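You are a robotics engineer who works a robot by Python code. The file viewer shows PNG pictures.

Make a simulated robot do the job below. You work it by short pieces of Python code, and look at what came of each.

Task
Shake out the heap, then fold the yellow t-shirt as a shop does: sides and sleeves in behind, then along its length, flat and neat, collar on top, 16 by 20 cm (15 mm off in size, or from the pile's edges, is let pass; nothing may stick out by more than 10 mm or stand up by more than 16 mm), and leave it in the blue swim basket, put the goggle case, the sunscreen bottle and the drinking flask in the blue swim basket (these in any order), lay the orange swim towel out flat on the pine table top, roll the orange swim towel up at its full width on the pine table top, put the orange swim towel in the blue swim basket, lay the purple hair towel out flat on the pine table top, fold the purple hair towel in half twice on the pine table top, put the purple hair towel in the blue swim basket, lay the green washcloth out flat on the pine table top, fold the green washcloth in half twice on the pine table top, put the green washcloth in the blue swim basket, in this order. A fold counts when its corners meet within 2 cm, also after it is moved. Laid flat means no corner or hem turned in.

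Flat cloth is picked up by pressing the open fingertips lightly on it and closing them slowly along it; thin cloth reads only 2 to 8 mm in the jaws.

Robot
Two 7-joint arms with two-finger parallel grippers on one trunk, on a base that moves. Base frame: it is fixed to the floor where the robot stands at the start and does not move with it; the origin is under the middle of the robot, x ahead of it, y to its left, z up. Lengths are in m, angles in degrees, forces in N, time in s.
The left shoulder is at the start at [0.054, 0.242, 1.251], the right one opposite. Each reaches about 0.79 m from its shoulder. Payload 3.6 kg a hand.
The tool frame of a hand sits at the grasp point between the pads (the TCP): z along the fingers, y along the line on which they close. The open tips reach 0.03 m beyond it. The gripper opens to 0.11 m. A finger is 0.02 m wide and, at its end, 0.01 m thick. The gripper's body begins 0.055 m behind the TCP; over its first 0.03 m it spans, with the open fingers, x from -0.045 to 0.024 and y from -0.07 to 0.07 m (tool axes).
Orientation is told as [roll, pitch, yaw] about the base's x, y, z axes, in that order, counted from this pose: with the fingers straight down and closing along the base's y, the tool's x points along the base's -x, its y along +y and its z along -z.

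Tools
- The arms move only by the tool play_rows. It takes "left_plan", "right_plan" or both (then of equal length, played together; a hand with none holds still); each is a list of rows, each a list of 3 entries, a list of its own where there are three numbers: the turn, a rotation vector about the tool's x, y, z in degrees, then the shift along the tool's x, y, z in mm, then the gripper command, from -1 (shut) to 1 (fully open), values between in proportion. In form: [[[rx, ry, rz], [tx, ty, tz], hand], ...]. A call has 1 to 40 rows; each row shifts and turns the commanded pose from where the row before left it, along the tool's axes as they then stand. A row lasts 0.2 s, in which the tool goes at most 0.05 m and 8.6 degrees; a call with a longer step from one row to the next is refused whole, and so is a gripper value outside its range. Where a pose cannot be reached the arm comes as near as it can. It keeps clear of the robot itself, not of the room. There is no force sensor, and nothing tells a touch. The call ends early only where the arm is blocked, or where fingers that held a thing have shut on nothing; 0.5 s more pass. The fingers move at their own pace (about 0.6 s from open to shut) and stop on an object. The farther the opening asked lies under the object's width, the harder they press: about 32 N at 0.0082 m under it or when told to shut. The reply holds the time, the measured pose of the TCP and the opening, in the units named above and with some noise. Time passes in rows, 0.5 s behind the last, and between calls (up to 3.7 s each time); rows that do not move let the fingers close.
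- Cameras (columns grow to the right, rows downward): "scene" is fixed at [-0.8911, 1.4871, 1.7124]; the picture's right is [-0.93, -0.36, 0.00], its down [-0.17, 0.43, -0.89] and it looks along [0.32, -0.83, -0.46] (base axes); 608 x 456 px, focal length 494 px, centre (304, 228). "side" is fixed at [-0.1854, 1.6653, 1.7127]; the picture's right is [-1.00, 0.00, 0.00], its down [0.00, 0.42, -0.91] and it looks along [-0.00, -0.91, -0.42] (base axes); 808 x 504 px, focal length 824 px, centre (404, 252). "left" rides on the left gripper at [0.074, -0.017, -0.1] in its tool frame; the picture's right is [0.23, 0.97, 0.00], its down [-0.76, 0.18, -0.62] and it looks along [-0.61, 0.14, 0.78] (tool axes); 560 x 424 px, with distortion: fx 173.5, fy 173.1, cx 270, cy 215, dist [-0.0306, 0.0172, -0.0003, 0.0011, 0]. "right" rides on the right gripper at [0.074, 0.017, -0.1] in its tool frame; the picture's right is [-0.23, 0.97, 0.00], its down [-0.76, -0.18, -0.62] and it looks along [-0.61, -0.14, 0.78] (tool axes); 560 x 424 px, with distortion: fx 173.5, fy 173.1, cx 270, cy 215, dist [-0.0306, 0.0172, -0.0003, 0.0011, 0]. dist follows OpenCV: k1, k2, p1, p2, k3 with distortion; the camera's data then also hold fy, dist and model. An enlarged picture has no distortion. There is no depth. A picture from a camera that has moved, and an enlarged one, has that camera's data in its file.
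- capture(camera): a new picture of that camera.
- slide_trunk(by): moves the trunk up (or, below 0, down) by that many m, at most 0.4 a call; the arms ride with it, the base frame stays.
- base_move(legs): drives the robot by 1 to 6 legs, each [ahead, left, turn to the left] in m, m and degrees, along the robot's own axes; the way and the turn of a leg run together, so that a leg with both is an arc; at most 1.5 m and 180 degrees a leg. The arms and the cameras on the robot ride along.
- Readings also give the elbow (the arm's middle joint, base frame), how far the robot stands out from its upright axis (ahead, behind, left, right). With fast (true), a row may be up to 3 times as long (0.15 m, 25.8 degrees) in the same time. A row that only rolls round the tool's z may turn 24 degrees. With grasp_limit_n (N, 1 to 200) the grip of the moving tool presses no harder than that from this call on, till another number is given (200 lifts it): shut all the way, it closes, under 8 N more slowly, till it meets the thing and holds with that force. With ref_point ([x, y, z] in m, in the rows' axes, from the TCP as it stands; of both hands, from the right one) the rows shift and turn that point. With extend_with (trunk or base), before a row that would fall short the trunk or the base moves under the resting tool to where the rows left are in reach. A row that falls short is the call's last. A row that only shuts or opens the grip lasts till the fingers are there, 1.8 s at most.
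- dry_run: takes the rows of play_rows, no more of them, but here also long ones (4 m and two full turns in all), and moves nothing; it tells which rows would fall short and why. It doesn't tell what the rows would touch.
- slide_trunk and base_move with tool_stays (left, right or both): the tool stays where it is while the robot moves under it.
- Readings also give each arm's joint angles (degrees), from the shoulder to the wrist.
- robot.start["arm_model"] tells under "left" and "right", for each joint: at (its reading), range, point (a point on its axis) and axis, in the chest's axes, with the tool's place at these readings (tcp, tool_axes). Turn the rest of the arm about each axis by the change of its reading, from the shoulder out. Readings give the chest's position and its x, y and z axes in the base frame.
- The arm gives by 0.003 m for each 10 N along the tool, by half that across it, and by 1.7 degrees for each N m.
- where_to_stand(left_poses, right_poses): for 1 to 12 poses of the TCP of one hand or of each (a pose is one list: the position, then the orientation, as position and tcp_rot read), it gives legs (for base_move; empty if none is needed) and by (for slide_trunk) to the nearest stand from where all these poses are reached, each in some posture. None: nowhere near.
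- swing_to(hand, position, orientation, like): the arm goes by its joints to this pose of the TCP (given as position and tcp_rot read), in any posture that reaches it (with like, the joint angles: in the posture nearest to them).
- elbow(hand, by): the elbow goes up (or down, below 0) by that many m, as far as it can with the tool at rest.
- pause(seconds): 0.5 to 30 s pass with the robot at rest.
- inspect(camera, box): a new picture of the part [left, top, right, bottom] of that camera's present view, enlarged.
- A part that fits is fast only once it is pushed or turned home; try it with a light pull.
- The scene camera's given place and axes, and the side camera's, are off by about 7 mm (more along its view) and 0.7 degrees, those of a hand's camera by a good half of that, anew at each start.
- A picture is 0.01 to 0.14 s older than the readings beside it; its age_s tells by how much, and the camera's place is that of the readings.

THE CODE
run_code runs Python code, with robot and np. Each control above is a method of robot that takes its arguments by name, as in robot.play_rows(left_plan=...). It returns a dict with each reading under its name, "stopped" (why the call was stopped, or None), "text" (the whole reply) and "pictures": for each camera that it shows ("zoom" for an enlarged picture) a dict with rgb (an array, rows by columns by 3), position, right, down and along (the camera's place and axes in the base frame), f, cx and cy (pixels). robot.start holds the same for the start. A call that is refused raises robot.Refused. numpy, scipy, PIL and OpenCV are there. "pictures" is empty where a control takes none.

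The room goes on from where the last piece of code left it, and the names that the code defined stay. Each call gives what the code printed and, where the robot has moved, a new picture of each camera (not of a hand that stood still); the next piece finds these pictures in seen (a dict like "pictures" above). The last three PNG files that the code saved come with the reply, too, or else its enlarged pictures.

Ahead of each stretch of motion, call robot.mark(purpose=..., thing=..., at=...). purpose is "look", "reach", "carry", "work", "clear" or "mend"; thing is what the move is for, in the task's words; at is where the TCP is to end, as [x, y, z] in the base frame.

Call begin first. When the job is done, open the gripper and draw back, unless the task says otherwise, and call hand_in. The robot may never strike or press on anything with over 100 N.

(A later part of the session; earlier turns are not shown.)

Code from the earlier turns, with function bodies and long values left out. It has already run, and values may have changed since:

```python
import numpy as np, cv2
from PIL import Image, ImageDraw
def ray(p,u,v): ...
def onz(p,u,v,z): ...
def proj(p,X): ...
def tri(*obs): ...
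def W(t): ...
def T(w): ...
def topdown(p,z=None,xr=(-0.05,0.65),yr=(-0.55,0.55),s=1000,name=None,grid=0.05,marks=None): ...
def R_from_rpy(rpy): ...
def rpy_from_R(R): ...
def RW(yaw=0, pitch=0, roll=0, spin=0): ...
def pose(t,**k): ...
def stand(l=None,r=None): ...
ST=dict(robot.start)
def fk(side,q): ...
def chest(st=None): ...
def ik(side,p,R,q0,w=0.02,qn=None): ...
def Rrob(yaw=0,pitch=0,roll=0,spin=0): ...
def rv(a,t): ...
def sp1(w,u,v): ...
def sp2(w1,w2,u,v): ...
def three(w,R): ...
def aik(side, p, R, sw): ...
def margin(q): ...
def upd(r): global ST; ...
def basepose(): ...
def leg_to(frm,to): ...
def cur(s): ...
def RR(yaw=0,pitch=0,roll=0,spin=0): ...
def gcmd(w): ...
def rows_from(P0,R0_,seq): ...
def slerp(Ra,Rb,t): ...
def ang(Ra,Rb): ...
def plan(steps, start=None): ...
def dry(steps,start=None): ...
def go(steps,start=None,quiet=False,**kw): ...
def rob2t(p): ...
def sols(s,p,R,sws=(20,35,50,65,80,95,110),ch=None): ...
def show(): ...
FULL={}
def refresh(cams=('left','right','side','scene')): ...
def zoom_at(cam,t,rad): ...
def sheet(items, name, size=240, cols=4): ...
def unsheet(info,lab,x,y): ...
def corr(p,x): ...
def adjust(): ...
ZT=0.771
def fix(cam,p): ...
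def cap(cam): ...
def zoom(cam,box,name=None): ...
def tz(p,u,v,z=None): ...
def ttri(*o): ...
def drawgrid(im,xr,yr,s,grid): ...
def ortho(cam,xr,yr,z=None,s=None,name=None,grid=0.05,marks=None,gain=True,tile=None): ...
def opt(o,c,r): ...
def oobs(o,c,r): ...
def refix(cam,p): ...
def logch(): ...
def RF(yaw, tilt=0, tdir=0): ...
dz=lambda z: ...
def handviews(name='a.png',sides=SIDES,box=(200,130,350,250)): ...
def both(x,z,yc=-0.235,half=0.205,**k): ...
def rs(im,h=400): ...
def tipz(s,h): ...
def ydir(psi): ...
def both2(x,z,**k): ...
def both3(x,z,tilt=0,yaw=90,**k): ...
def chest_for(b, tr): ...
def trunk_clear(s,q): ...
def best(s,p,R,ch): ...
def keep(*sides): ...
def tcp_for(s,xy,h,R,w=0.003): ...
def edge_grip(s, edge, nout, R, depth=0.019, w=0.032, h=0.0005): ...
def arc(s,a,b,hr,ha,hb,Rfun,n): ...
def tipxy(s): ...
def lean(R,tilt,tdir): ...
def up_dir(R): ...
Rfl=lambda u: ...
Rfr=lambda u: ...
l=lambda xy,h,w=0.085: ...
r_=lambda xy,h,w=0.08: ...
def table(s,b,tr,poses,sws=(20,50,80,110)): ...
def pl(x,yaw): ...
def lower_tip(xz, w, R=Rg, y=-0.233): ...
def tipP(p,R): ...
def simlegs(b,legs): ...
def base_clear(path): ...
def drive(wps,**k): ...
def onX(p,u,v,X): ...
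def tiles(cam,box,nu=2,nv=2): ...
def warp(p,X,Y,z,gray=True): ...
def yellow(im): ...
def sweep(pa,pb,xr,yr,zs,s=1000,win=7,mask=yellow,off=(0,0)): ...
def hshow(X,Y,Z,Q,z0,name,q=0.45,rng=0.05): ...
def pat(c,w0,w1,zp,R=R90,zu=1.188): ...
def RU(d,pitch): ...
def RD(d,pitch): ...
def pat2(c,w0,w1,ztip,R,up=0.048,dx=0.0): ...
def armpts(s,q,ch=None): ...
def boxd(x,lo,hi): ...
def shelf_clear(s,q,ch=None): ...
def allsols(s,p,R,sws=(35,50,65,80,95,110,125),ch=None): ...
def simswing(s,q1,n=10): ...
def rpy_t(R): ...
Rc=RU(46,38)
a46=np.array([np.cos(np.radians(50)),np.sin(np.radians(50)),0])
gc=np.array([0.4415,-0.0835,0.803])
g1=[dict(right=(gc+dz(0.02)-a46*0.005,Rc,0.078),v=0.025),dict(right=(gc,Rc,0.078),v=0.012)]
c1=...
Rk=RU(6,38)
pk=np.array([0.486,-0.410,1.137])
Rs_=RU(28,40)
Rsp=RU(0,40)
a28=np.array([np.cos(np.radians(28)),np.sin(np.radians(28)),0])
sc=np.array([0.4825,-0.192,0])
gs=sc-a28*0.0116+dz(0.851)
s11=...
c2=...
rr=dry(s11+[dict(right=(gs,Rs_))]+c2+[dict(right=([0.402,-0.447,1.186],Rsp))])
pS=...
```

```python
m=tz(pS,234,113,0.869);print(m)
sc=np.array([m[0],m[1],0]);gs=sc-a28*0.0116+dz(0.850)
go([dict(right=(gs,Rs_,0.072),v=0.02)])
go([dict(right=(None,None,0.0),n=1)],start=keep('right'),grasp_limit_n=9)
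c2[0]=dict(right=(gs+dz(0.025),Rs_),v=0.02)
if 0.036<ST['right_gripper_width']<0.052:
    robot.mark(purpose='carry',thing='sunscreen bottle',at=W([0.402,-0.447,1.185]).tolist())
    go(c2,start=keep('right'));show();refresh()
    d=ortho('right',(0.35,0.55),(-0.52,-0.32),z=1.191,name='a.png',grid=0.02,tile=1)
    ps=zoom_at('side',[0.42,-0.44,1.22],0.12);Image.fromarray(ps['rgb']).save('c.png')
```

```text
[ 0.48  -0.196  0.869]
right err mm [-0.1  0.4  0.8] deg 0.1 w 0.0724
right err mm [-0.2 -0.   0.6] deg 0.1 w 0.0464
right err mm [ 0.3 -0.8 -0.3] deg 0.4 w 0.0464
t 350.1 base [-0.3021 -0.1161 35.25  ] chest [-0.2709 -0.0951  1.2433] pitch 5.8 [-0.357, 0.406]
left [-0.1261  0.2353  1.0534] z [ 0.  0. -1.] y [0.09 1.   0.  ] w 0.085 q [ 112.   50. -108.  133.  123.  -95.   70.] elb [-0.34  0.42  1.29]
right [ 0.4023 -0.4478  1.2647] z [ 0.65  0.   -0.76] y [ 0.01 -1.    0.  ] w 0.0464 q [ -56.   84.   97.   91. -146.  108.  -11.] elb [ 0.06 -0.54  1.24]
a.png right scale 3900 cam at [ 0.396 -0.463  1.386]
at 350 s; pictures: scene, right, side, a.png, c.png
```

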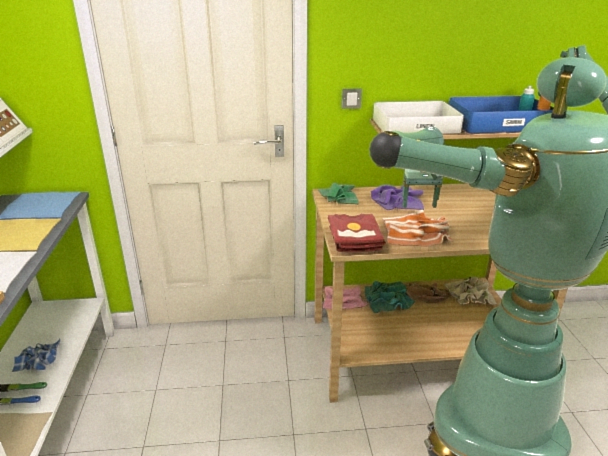

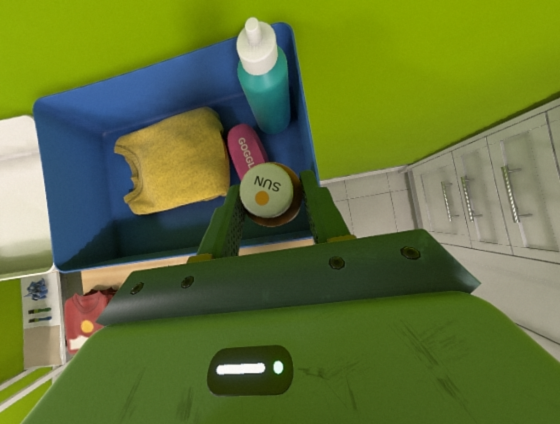

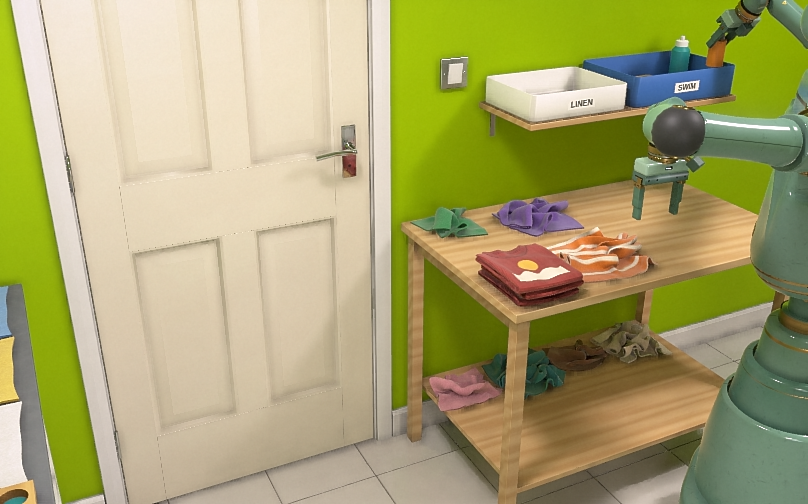

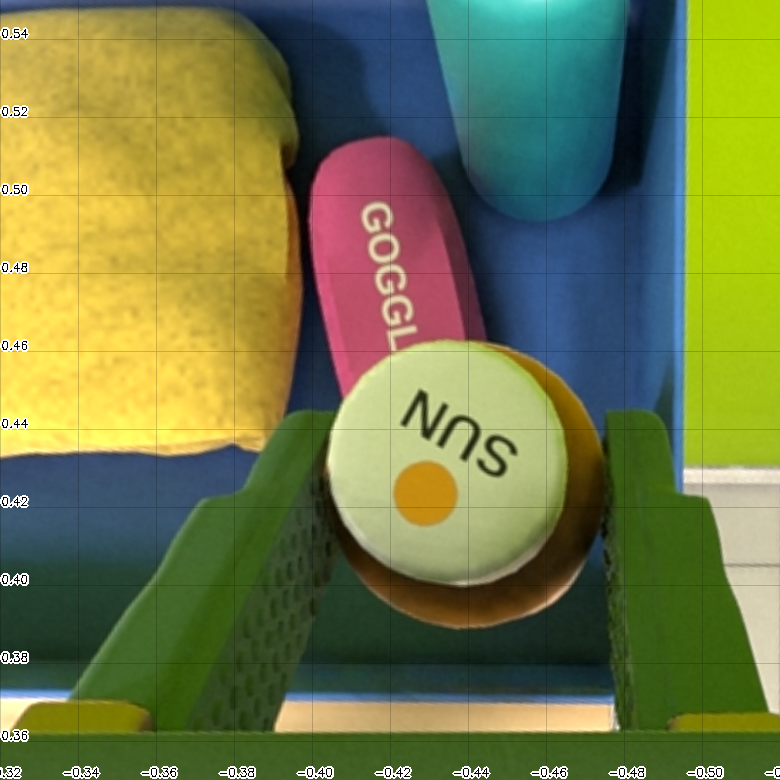

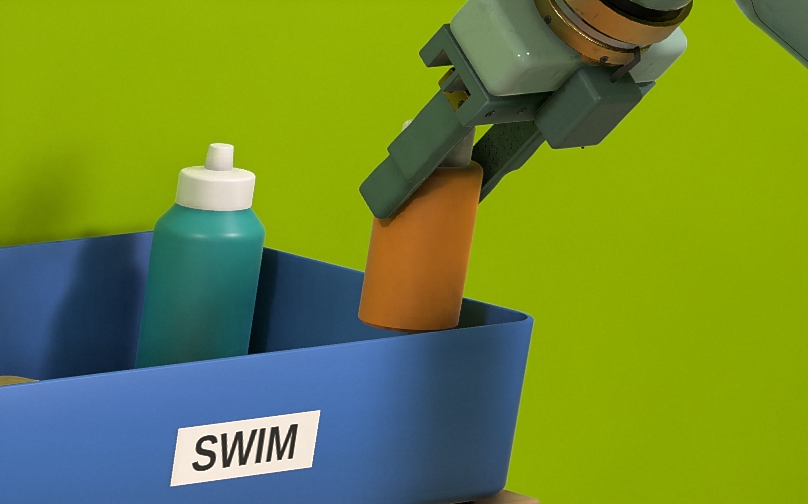

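```python
pk=np.array([0.402,-0.448,1.184])
go([dict(right=(pk+dz(0.018),Rsp),v=0.025),dict(right=(pk,Rsp),v=0.008)],start=keep('right'))
robot.mark(purpose='clear',thing='sunscreen bottle',at=W([0.30,-0.42,1.27]).tolist())
go([dict(right=(pk+[0,0.001,0.0],Rsp,0.056),n=2),dict(right=(pk+[-0.008,0.001,0.035],Rsp,0.058),v=0.018),dict(right=([0.375,-0.44,1.27],Rsp,0.065),v=0.03)],start=keep('right'),grasp_limit_n=200);show();refresh()
Image.fromarray(zoom('right',[20,0,380,280])['rgb']).save('a.png')
ps=zoom_at('side',[0.16,0.12,0.79],0.17);Image.fromarray(ps['rgb']).save('b.png')
pc=zoom_at('scene',[0.16,0.12,0.79],0.15);Image.fromarray(pc['rgb']).save('c.png')
```

```text
right err mm [ 0.  -0.2  1.4] deg 0.6 w 0.0464
right err mm [-0.1 -1.3  0.3] deg 0.4 w 0.0652
t 353.6 base [-0.3021 -0.1162 35.25  ] chest [-0.2706 -0.0949  1.2424] pitch 5.9 [-0.357, 0.407]
left [-0.126   0.2352  1.0533] z [ 0.  0. -1.] y [0.09 1.   0.  ] w 0.085 q [ 112.   50. -108.  133.  123.  -95.   70.] elb [-0.34  0.42  1.29]
right [ 0.3749 -0.4413  1.2703] z [ 0.64  0.   -0.77] y [ 0.01 -1.   -0.  ] w 0.0652 q [ -47.   82.   92.   98. -150.  116.  -13.] elb [ 0.05 -0.54  1.23]
at 354 s; pictures: scene, right, side, a.png, b.png, c.png
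```

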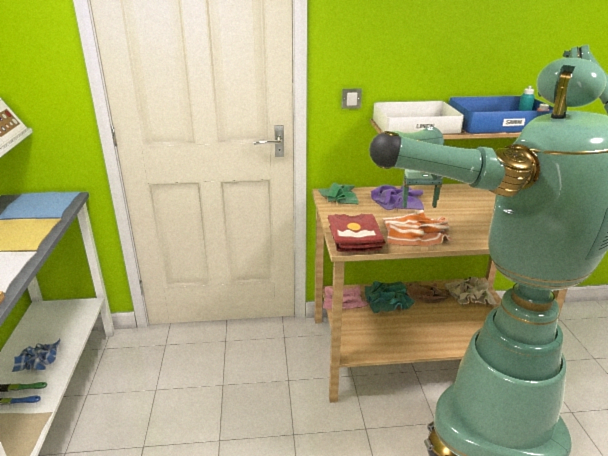

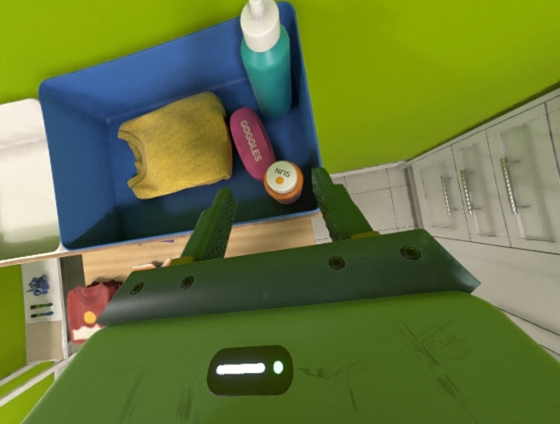

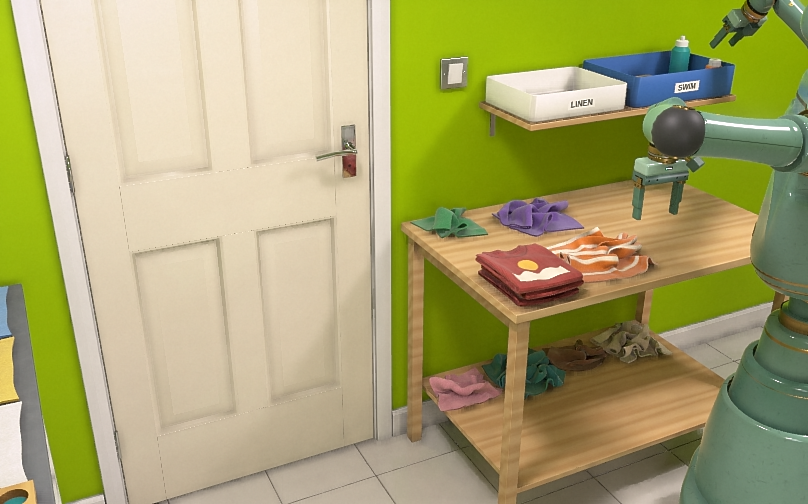

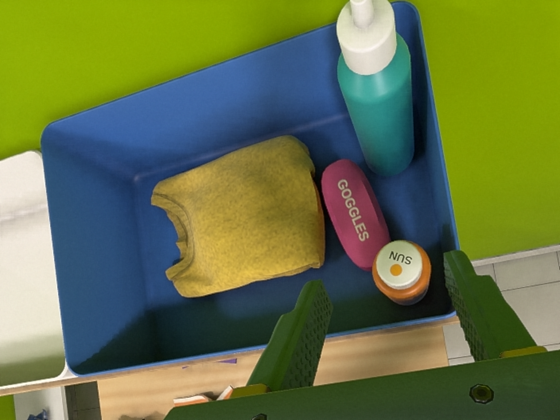

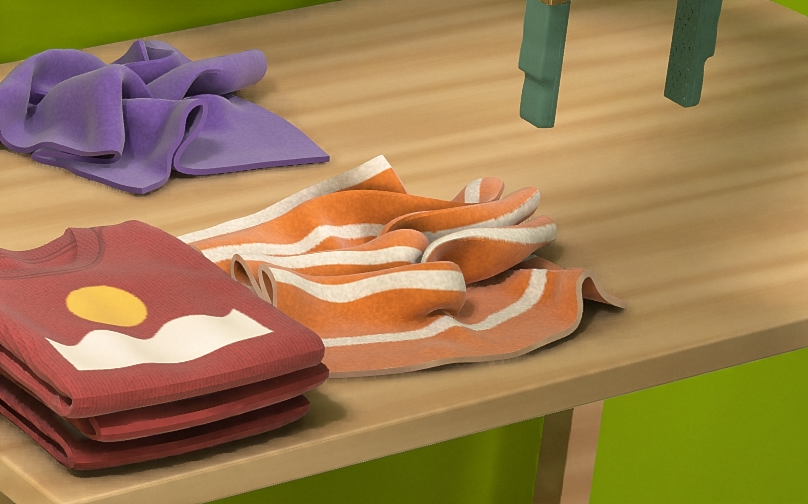

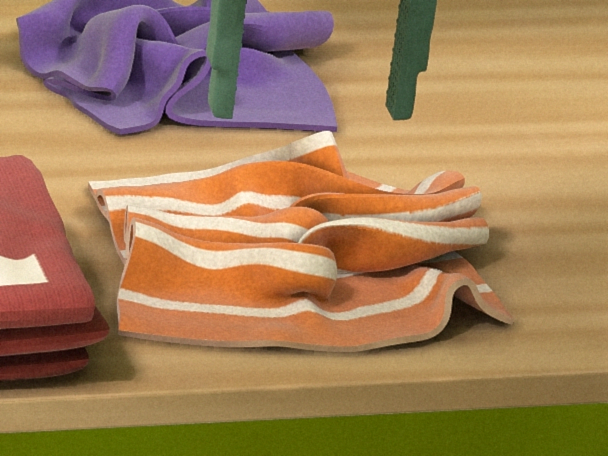

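```python
robot.mark(purpose='reach',thing='orange swim towel',at=W([0.2,0.0,0.95]).tolist())
r=drive([[-0.278,0.10,0]])
tgt=[0.20,-0.06,0.97];Rt=RF(0,0,0)
cand=[(sw,q) for sw,q in allsols('right',tgt,Rt,sws=(50,65,80,95)) if q[5]<0]
for sw,q in cand: print(sw,q.round(0),round(margin(q)),round(trunk_clear('right',q),3))
simswing('right',cand[1][1])
```

```text
clearance 0.025
t 356.0 base [-0.2765  0.1031 -0.65  ] chest [-0.2363  0.1008  1.2424] pitch 5.9 [-0.356, 0.407]
left [0.0728 0.2859 1.0532] z [ 0.  0. -1.] y [0.65 0.76 0.  ] w 0.085 q [ 112.   50. -108.  133.  123.  -95.   70.] elb [0.   0.56 1.3 ]
right [ 0.0885 -0.556   1.27  ] z [ 0.53 -0.37 -0.77] y [-0.57 -0.82  0.  ] w 0.0652 q [ -47.   82.   92.   98. -150.  116.  -13.] elb [-0.23 -0.45  1.23]
50 [  52.   24.  -44.   99.  117. -155.  115.] 9 0.132
65 [  62.   30.  -59.   99.  112. -133.  106.] 31 0.149
80 [  74.   35.  -75.   99.  111. -116.  100.] 45 0.16
95 [  87.   36.  -93.   99.  113. -100.   94.] 45 0.165
0.0 tip [ 0.1  -0.57  1.25] cam [ 0.09 -0.56  1.4 ] elb [-0.23 -0.45  1.23] shelf 0.273
0.1 tip [ 0.15 -0.53  1.22] cam [ 0.1  -0.56  1.37] elb [-0.25 -0.45  1.2 ] shelf 0.216
0.2 tip [ 0.2  -0.48  1.23] cam [ 0.11 -0.56  1.33] elb [-0.25 -0.45  1.17] shelf 0.173
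0.3 tip [ 0.23 -0.45  1.26] cam [ 0.12 -0.57  1.28] elb [-0.24 -0.44  1.14] shelf 0.155
0.4 tip [ 0.25 -0.46  1.27] cam [ 0.15 -0.56  1.2 ] elb [-0.22 -0.42  1.1 ] shelf 0.138
0.5 tip [ 0.29 -0.48  1.23] cam [ 0.19 -0.51  1.12] elb [-0.19 -0.41  1.08] shelf 0.083
0.6 tip [ 0.34 -0.45  1.14] cam [ 0.22 -0.41  1.05] elb [-0.15 -0.38  1.06] shelf 0.026
0.7 tip [ 0.37 -0.35  1.04] cam [ 0.22 -0.29  1.01] elb [-0.11 -0.36  1.05] shelf 0.045
0.8 tip [ 0.34 -0.21  0.97] cam [ 0.2  -0.17  1.01] elb [-0.06 -0.34  1.05] shelf 0.072
0.9 tip [ 0.27 -0.1   0.94] cam [ 0.15 -0.1   1.04] elb [-0.02 -0.31  1.07] shelf 0.11
1.0 tip [ 0.2  -0.06  0.94] cam [ 0.11 -0.06  1.07] elb [ 0.02 -0.28  1.1 ] shelf 0.164
at 356 s; pictures: scene, right, left, side
```

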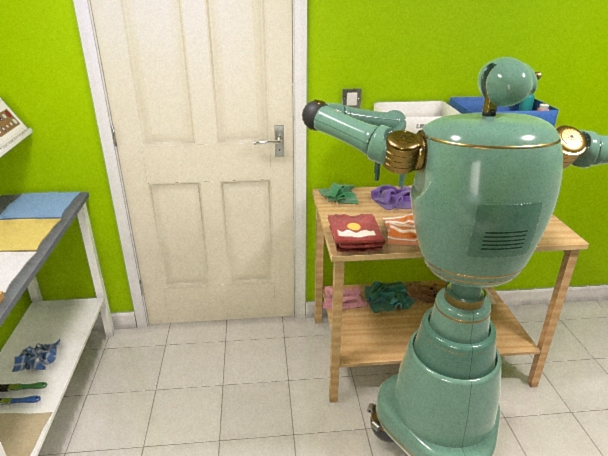

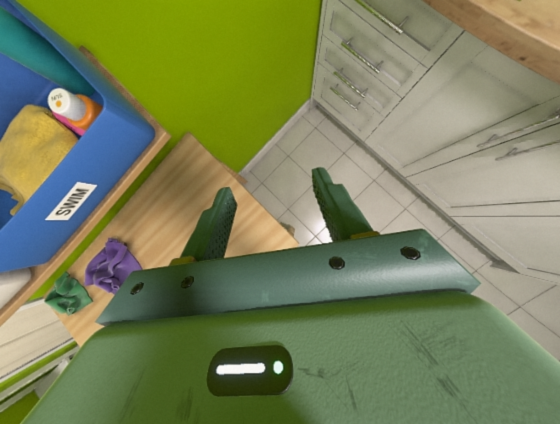

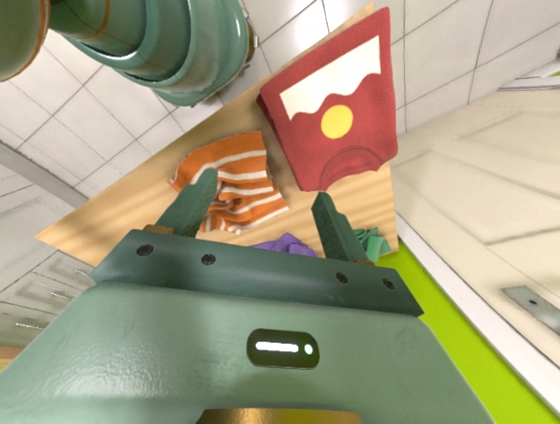

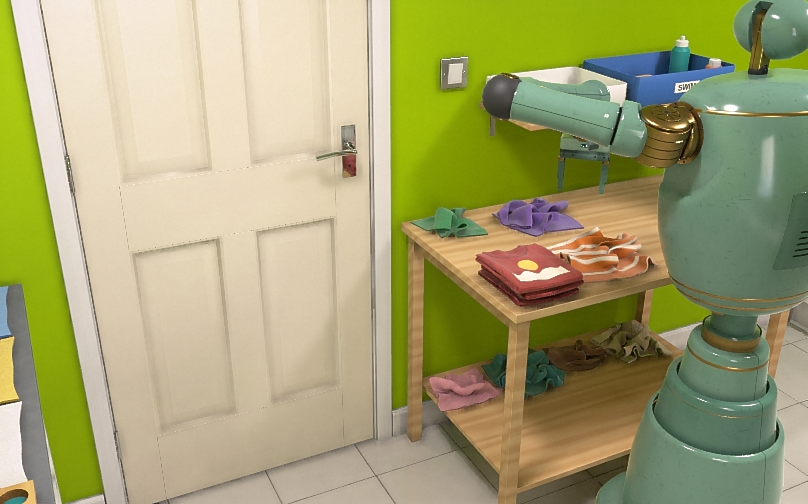

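```python
tgt=[0.09,-0.05,0.96];Rt=RF(10,0,0)
cand=[(sw,q) for sw,q in allsols('right',tgt,Rt,sws=(80,90)) if q[5]<0]
for sw,q in cand: print(sw,q.round(0),round(margin(q)),round(trunk_clear('right',q),3))
qq=cand[0][1];simswing('right',qq)
```

```text
80 [  66.   41.  -75.  124.  110. -121.  110.] 20 0.146
90 [  77.   42.  -88.  124.  108. -108.  106.] 20 0.146
0.0 tip [ 0.1  -0.57  1.25] cam [ 0.09 -0.56  1.4 ] elb [-0.23 -0.45  1.23] shelf 0.273
0.1 tip [ 0.16 -0.5   1.22] cam [ 0.11 -0.54  1.37] elb [-0.24 -0.45  1.21] shelf 0.208
0.2 tip [ 0.2  -0.42  1.22] cam [ 0.13 -0.52  1.33] elb [-0.24 -0.45  1.18] shelf 0.166
0.3 tip [ 0.23 -0.36  1.25] cam [ 0.15 -0.5   1.28] elb [-0.23 -0.44  1.15] shelf 0.148
0.4 tip [ 0.25 -0.34  1.28] cam [ 0.18 -0.47  1.22] elb [-0.21 -0.43  1.12] shelf 0.141
0.5 tip [ 0.29 -0.33  1.27] cam [ 0.21 -0.4   1.15] elb [-0.18 -0.42  1.1 ] shelf 0.105
0.6 tip [ 0.33 -0.29  1.2 ] cam [ 0.22 -0.31  1.09] elb [-0.15 -0.4   1.08] shelf 0.036
0.7 tip [ 0.34 -0.21  1.11] cam [ 0.19 -0.2   1.05] elb [-0.11 -0.38  1.08] shelf 0.026
0.8 tip [ 0.29 -0.1   1.02] cam [ 0.13 -0.11  1.04] elb [-0.07 -0.36  1.08] shelf 0.101
0.9 tip [ 0.19 -0.04  0.96] cam [ 0.06 -0.07  1.04] elb [-0.03 -0.35  1.1 ] shelf 0.213
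1.0 tip [ 0.09 -0.05  0.93] cam [ 0.   -0.07  1.06] elb [ 0.   -0.33  1.12] shelf 0.266
at 356 s; pictures: none, as the robot has not moved
```

```python
def swingclear(s,q1,n=20):
    q0=np.array(ST[s+'_joint angles'],float);m=1;zmin=9
    for t in np.linspace(0,1,n+1):
        q=q0+(np.array(q1)-q0)*t;p,R,S,E,Wr=armpts(s,q)
        P=[p+R@np.array([0.09,0,-0.1]),p+R[:,2]*0.03+R[:,1]*0.04,p+R[:,2]*0.03-R[:,1]*0.04,Wr,p-R[:,2]*0.08+R[:,1]*0.07,p-R[:,2]*0.08-R[:,1]*0.07]
        m=min(m,min(boxd(x,(0.364,-0.505,1.084),(0.635,0.24,1.191)) for x in P));zmin=min(zmin,min(x[2] for x in P))
    return round(m,3),round(zmin,3)
for tgt in ([0.03,-0.08,0.93],[0.03,-0.15,0.90],[0.05,-0.25,0.90],[0.0,-0.2,0.92],[0.02,-0.3,0.92]):
    for sw,q in allsols('right',tgt,RF(10,0,0),sws=(80,100,115)):
        if q[5]<0: print(tgt,sw,q.round(0),round(margin(q)),swingclear('right',q))
```

```text
[0.03, -0.08, 0.93] 80 [  57.   49.  -76.  135.  101. -118.  111.] 9 (np.float64(0.052), np.float64(0.9))
[0.03, -0.08, 0.93] 100 [  85.   49. -106.  135.   95.  -94.  107.] 9 (np.float64(0.05), np.float64(0.9))
[0.03, -0.08, 0.93] 115 [ 102.   43. -125.  135.   92.  -77.  106.] 9 (np.float64(0.073), np.float64(0.9))
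[0.03, -0.15, 0.9] 80 [  45.   62.  -68.  134.   92. -107.   91.] 10 (np.float64(0.063), np.float64(0.87))
[0.03, -0.15, 0.9] 100 [  84.   62. -111.  134.   87.  -85.   91.] 10 (np.float64(0.058), np.float64(0.87))
[0.03, -0.15, 0.9] 115 [ 105.   55. -136.  134.   83.  -69.   93.] 10 (np.float64(0.078), np.float64(0.87))
[0.05, -0.25, 0.9] 80 [ 26.  74. -44. 126.  93. -97.  66.] 18 (np.float64(0.067), np.float64(0.87))
[0.05, -0.25, 0.9] 100 [  96.   76. -123.  126.   91.  -76.   65.] 18 (np.float64(0.048), np.float64(0.87))
[0.05, -0.25, 0.9] 115 [-58. 114.  25. 126.  89. -60.  65.] 8 (np.float64(0.058), np.float64(0.87))
[0.0, -0.2, 0.92] 80 [  25.   73.  -46.  140.   93. -104.   82.] 4 (np.float64(0.085), np.float64(0.89))
[0.0, -0.2, 0.92] 100 [  96.   75. -124.  140.   87.  -82.   82.] 4 (np.float64(0.081), np.float64(0.89))
[0.0, -0.2, 0.92] 115 [-58. 115.  25. 140.  82. -66.  84.] 4 (np.float64(0.098), np.float64(0.89))
[0.02, -0.3, 0.92] 80 [-20.  79.   4. 128.  96. -95.  56.] 16 (np.float64(0.091), np.float64(0.89))
[0.02, -0.3, 0.92] 100 [-24.  96.  -2. 128.  93. -73.  54.] 16 (np.float64(0.071), np.float64(0.89))
[0.02, -0.3, 0.92] 115 [-28. 109.  -6. 128.  91. -56.  53.] 16 (np.float64(0.076), np.float64(0.89))
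at 356 s; pictures: none, as the robot has not moved
```

```python
tgt=[0.02,-0.3,0.92];Rt=RF(10,0,0)
qq=[q for sw,q in allsols('right',tgt,Rt,sws=(80,)) if q[5]<0][0]
r=upd(robot.swing_to(hand='right',position=W(tgt).tolist(),orientation=rpy_t(Rt),like=[float(x) for x in qq]));show()
RL=RF(-90);RRt=RF(90)
s12=[dict(left=([0.075,0.24,0.915],RL,0.05),right=([0.075,0.035,0.915],RRt,0.05),v=0.045)]
rr=dry(s12)
if 'every row' in rr['text']:
    go(s12);show();refresh()
    dl=ortho('left',(0.0,0.32),(0.08,0.36),name='a.png',grid=0.02)
    dr=ortho('right',(0.0,0.32),(-0.08,0.20),name='b.png',grid=0.02)
```

```text
t 361.2 base [-0.2765  0.1031 -0.65  ] chest [-0.2364  0.1005  1.2425] pitch 5.8 [-0.356, 0.407]
left [0.0728 0.2857 1.0534] z [ 0.  0. -1.] y [0.65 0.76 0.  ] w 0.085 q [ 112.   50. -108.  133.  123.  -95.   70.] elb [0.   0.56 1.3 ]
right [ 0.0203 -0.2998  0.9197] z [-0. -0. -1.] y [-0.17  0.98  0.  ] w 0.0652 q [-20.  82.   2. 128.  96. -92.  55.] elb [-0.21 -0.45  1.19]
dry(10 rows): every row is in reach
left err mm [0.1 0.2 0. ] deg 0.3 w 0.05
right err mm [ 0.4 -0.   0.7] deg 0.4 w 0.0504
t 363.6 base [-0.2765  0.1031 -0.65  ] chest [-0.2361  0.1007  1.2423] pitch 5.9 [-0.356, 0.407]
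left [0.0751 0.2402 0.915 ] z [-0.  0. -1.] y [ 1. -0. -0.] w 0.05 q [  87.   39. -108.  124.   97.  -89.   25.] elb [0.04 0.51 1.19]
right [0.0754 0.035  0.9157] z [ 0.01 -0.   -1.  ] y [-1.   -0.   -0.01] w 0.0504 q [  50.   22.  -67.  116.  104. -139.   42.] elb [-0.   -0.23  1.03]
a.png left scale 2500 cam at [0.058 0.316 1.011]
b.png right scale 2500 cam at [ 0.061 -0.035  1.014]
at 364 s; pictures: scene, right, left, side, a.png, b.png
```

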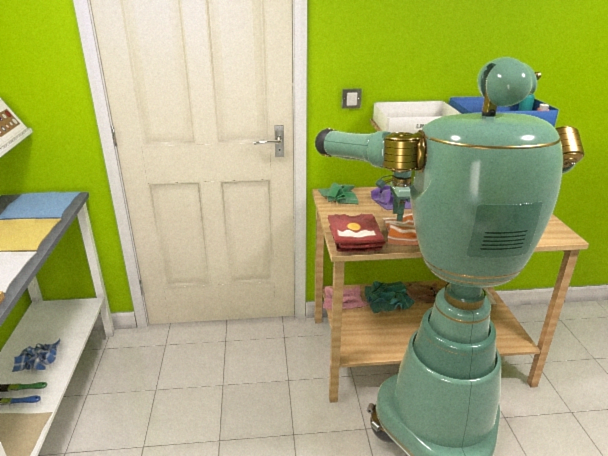

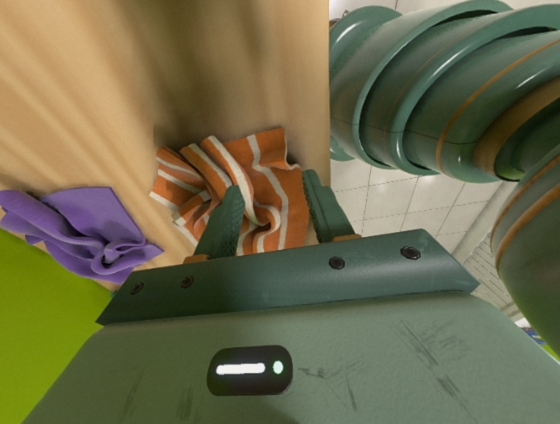

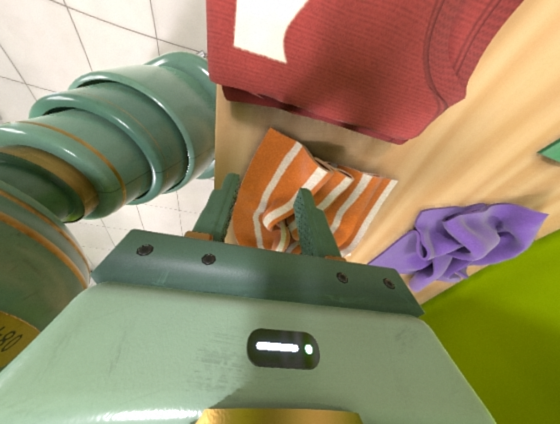

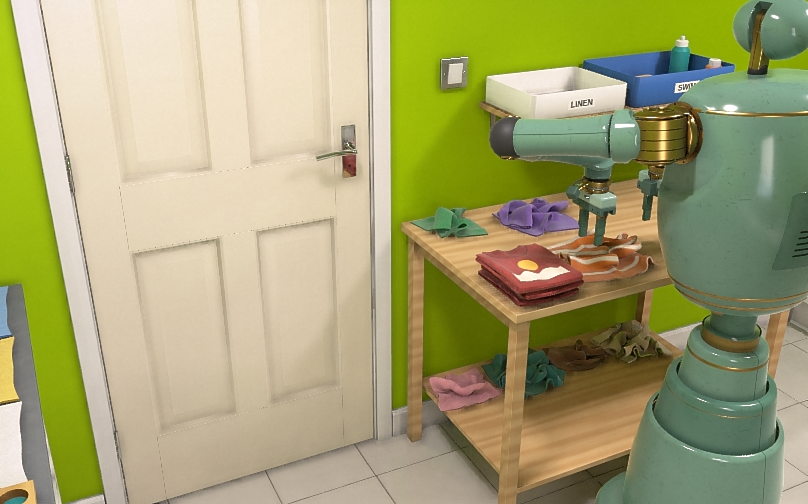

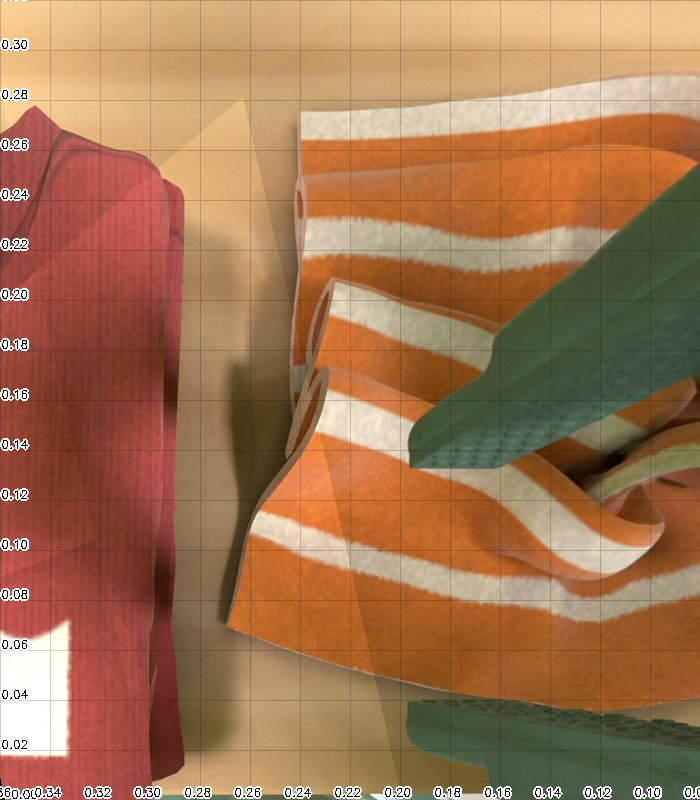

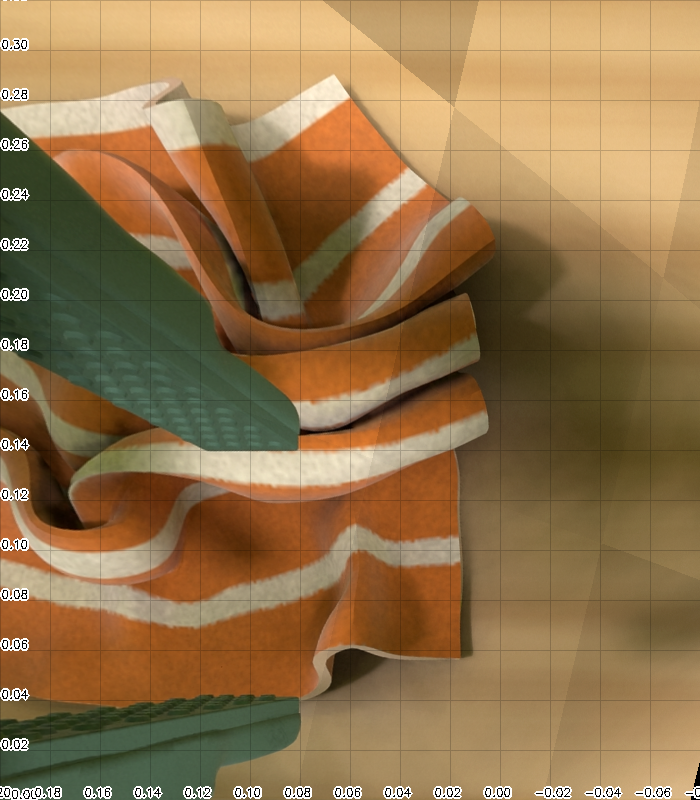

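```python
RLg=RF(-108);RRg=RF(90)
lo,lc=edge_grip('left',(0.0635,0.251),(-0.95,0.31),RLg,depth=0.021,w=0.036,h=0.0005)
ro,rc=edge_grip('right',(0.056,0.030),(-1,0),RRg,depth=0.021,w=0.036,h=0.0005)
robot.mark(purpose='reach',thing='orange swim towel',at=W(rc).tolist())
go([dict(left=(lo+dz(0.03),RLg,0.036),right=(ro+dz(0.03),RRg,0.036),v=0.035),dict(left=(lo,RLg,0.036),right=(ro,RRg,0.036),v=0.012)],grasp_limit_n=200)
refresh(('left','right'));handviews('a.png')
go([dict(left=(lc,RLg,0.0),right=(rc,RRg,0.0),n=6,slow=True)],start=keep())
refresh(('left','right'));handviews('b.png')
```

```text
left err mm [-0.3 -0.4  1.4] deg 0.3 w 0.036
right err mm [-0.2  0.2  2.5] deg 0.5 w 0.0364
left err mm [-1.6 -0.9  1.8] deg 0.2 w 0.0068
right err mm [-1.8  0.6  2.7] deg 0.5 w 0.0076
at 367 s; pictures: scene, right, left, side, a.png, b.png
```

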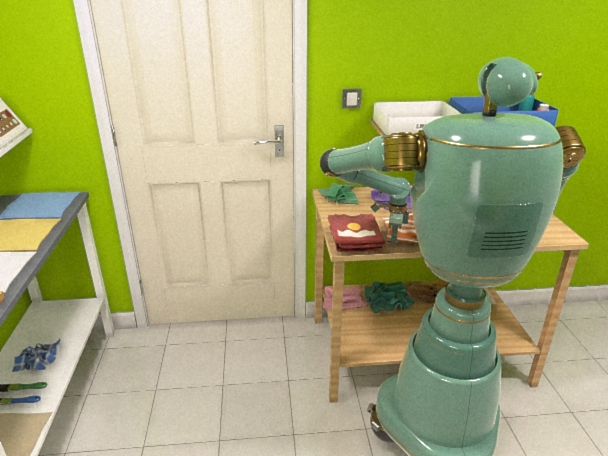

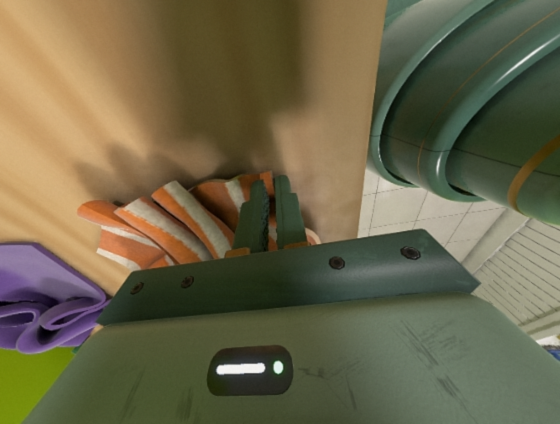

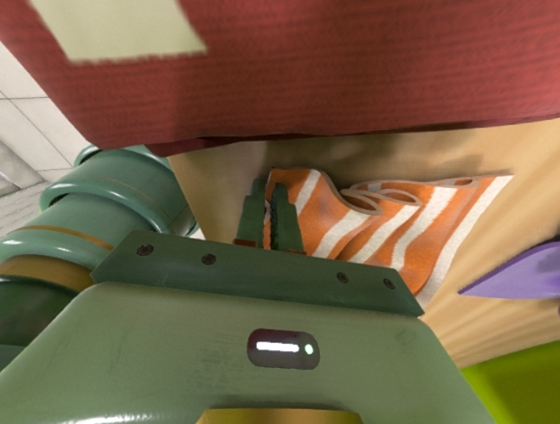

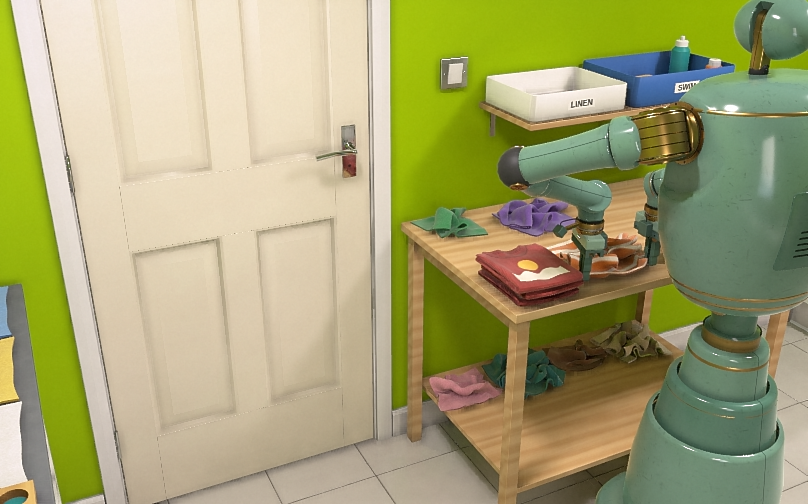

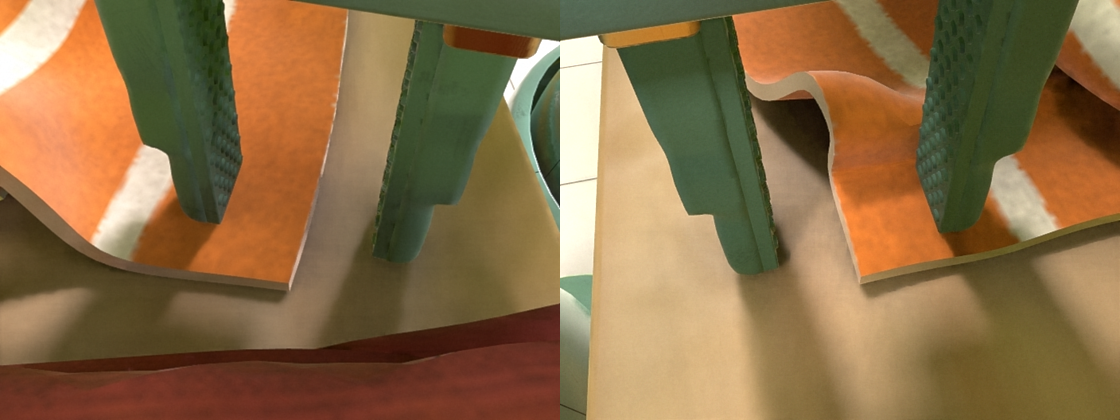

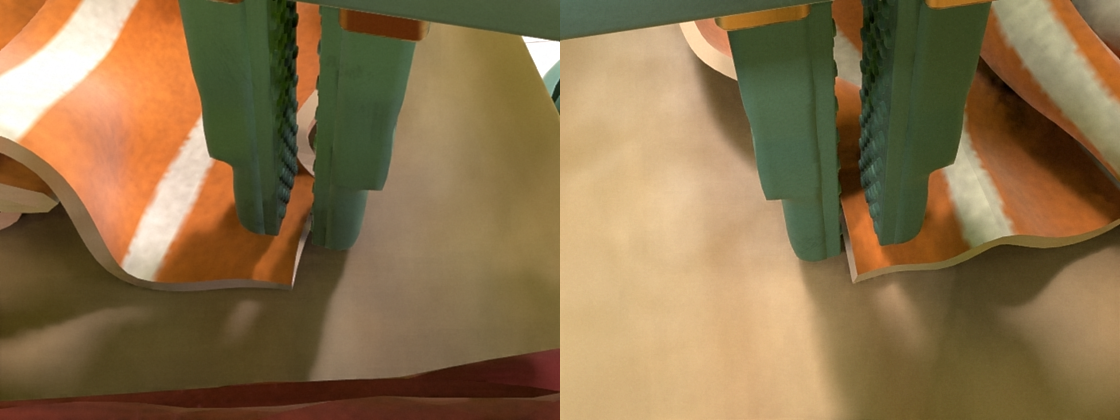

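```python
robot.mark(purpose='work',thing='orange swim towel',at=W(rc+dz(0.4)).tolist())
go([dict(left=(lc+dz(0.025),RLg,0.0),right=(rc+dz(0.025),RRg,0.0),n=4)],start=keep())
refresh(('left','right'));handviews('b.png')
```

```text
left err mm [-1.  -0.7 -0.2] deg 0.4 w 0.0022
right err mm [-0.9 -0.4 -0.1] deg 0.4 w 0.0025
at 368 s; pictures: scene, right, left, side, b.png
```

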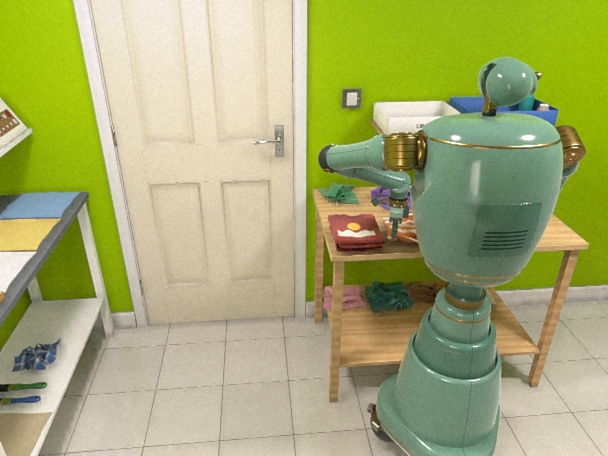

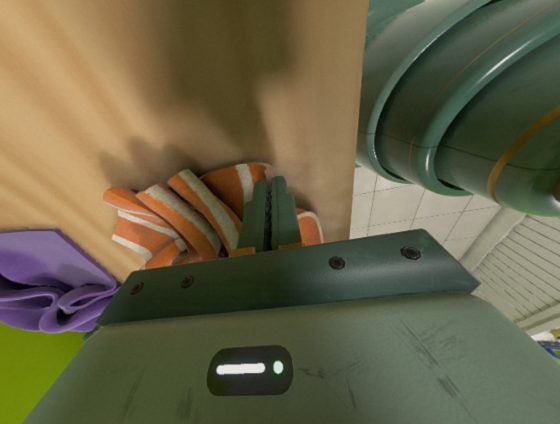

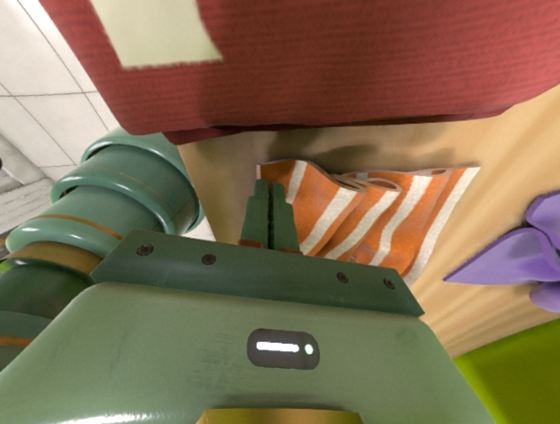

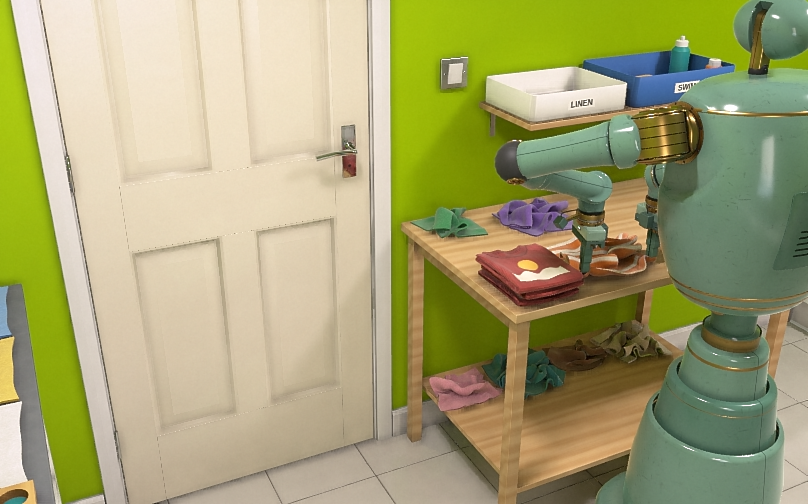

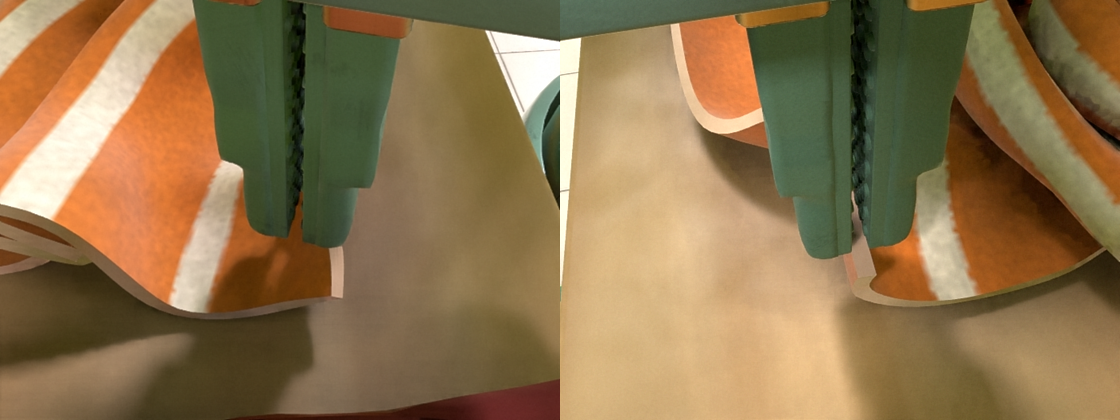

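```python
go([dict(left=([0.10,0.235,0.90],RF(-98),0.0),right=([0.09,0.008,0.895],RRg,0.0),v=0.025),dict(left=([0.12,0.205,1.07],RL,0.0),right=([0.12,-0.028,1.065],RRg,0.0),v=0.035)],start=keep())
if min(ST['left_gripper_width'],ST['right_gripper_width'])>0.0012:
    upd(robot.slide_trunk(by=0.21));show()
refresh()
ps=zoom_at('side',[0.12,0.09,1.03],0.30);Image.fromarray(ps['rgb']).save('a.png')
handviews('b.png',box=(130,0,430,280))
```

```text
left err mm [-0.8  0.2  0.1] deg 0.3 w 0.0022
right err mm [-0.1 -0.9 -1.4] deg 0.5 w 0.0025
t 374.0 base [-0.2765  0.1031 -0.65  ] chest [-0.2686  0.1008  1.4532] pitch 0.8 [-0.566, 0.197]
left [0.1196 0.2059 1.279 ] z [ 0. -0. -1.] y [1. 0. 0.] w 0.0022 q [ 105.   31. -104.  110.  128.  -95.   16.] elb [0.03 0.48 1.51]
right [ 0.1205 -0.0293  1.2728] z [-0.    0.01 -1.  ] y [-1.  0.  0.] w 0.0025 q [  94.   36.  -93.  111.  127. -107.   19.] elb [ 0.02 -0.3   1.47]
at 375 s; pictures: scene, right, left, side, a.png, b.png
```

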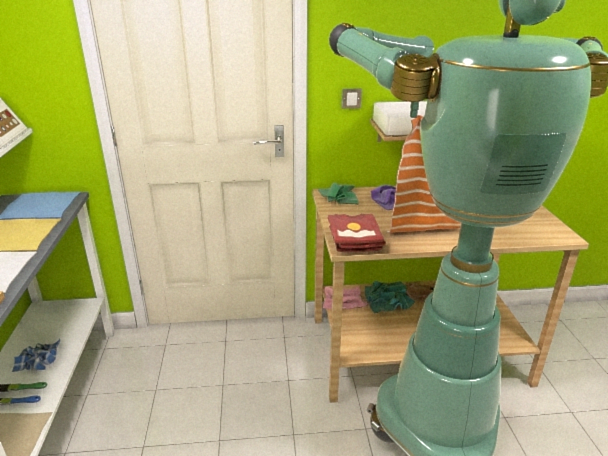

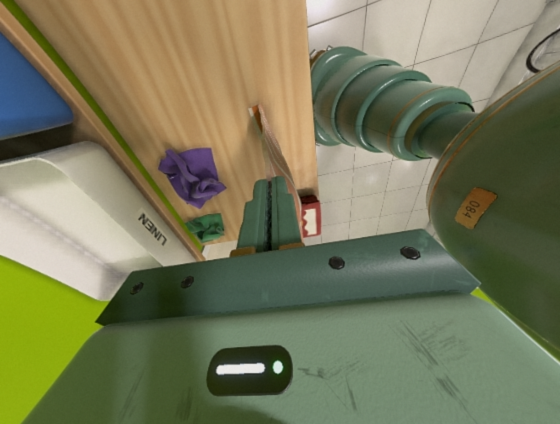

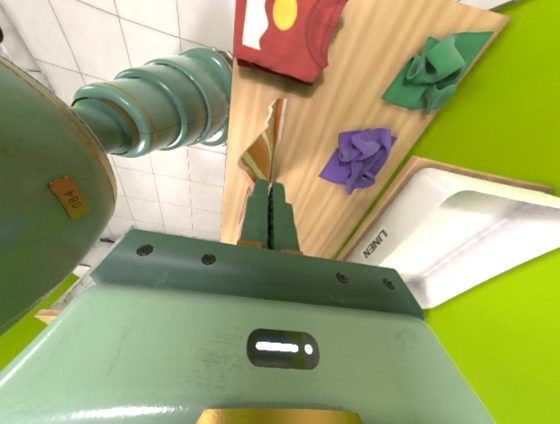

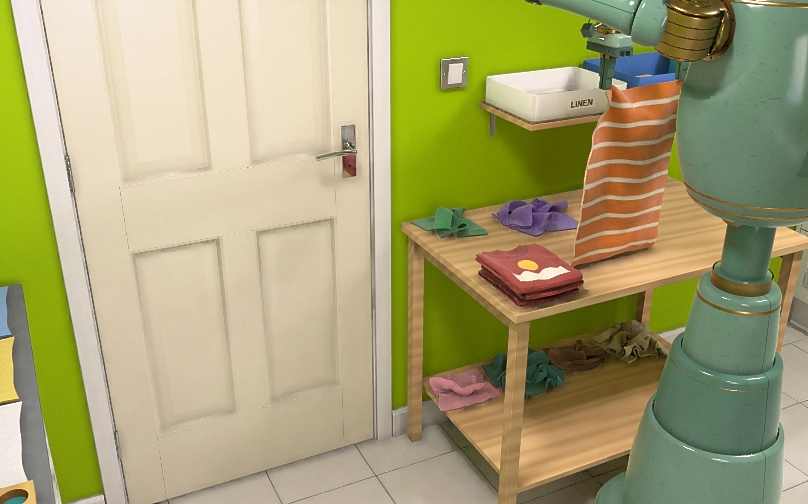

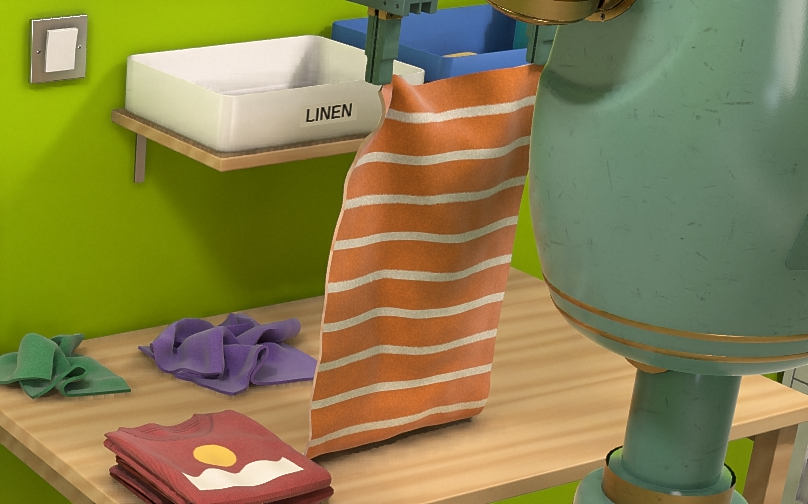

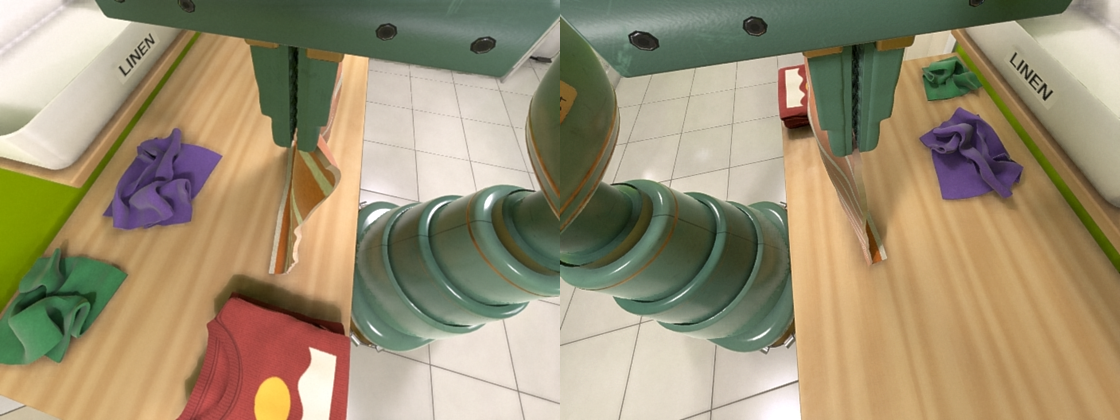

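```python
print(tz(FULL['left'],287,99,ZT+0.003),tz(FULL['right'],249,108,ZT+0.003))
go([dict(left=([0.09,0.2095,1.328],RL,0.0),right=([0.09,-0.0335,1.3225],RRt,0.0),v=0.025)])
r=drive([[-0.273,-0.195,0]])
refresh()
ps=zoom_at('side',[0.09,-0.2,1.03],0.30);Image.fromarray(ps['rgb']).save('a.png')
handviews('b.png',box=(130,0,430,280))
```

```text
[0.1627 0.2444 0.774 ] [ 0.1822 -0.0435  0.774 ]
left err mm [-0.6 -0.   0.6] deg 0.3 w 0.0022
right err mm [-0.1 -0.7  0.5] deg 0.3 w 0.0025
clearance 0.048
t 379.8 base [-0.2683 -0.2     0.05  ] chest [-0.265  -0.1979  1.4534] pitch 0.8 [-0.567, 0.196]
left [ 0.093  -0.0871  1.3284] z [ 0.  0. -1.] y [1.   0.01 0.  ] w 0.0022 q [ 113.   33. -103.  116.  136.  -98.   20.] elb [0.01 0.19 1.55]
right [ 0.0944 -0.3305  1.323 ] z [ 0. -0. -1.] y [-1.   -0.01 -0.  ] w 0.0025 q [ 103.   38.  -92.  117.  136. -110.   24.] elb [ 0.01 -0.61  1.51]
at 381 s; pictures: scene, right, left, side, a.png, b.png
```

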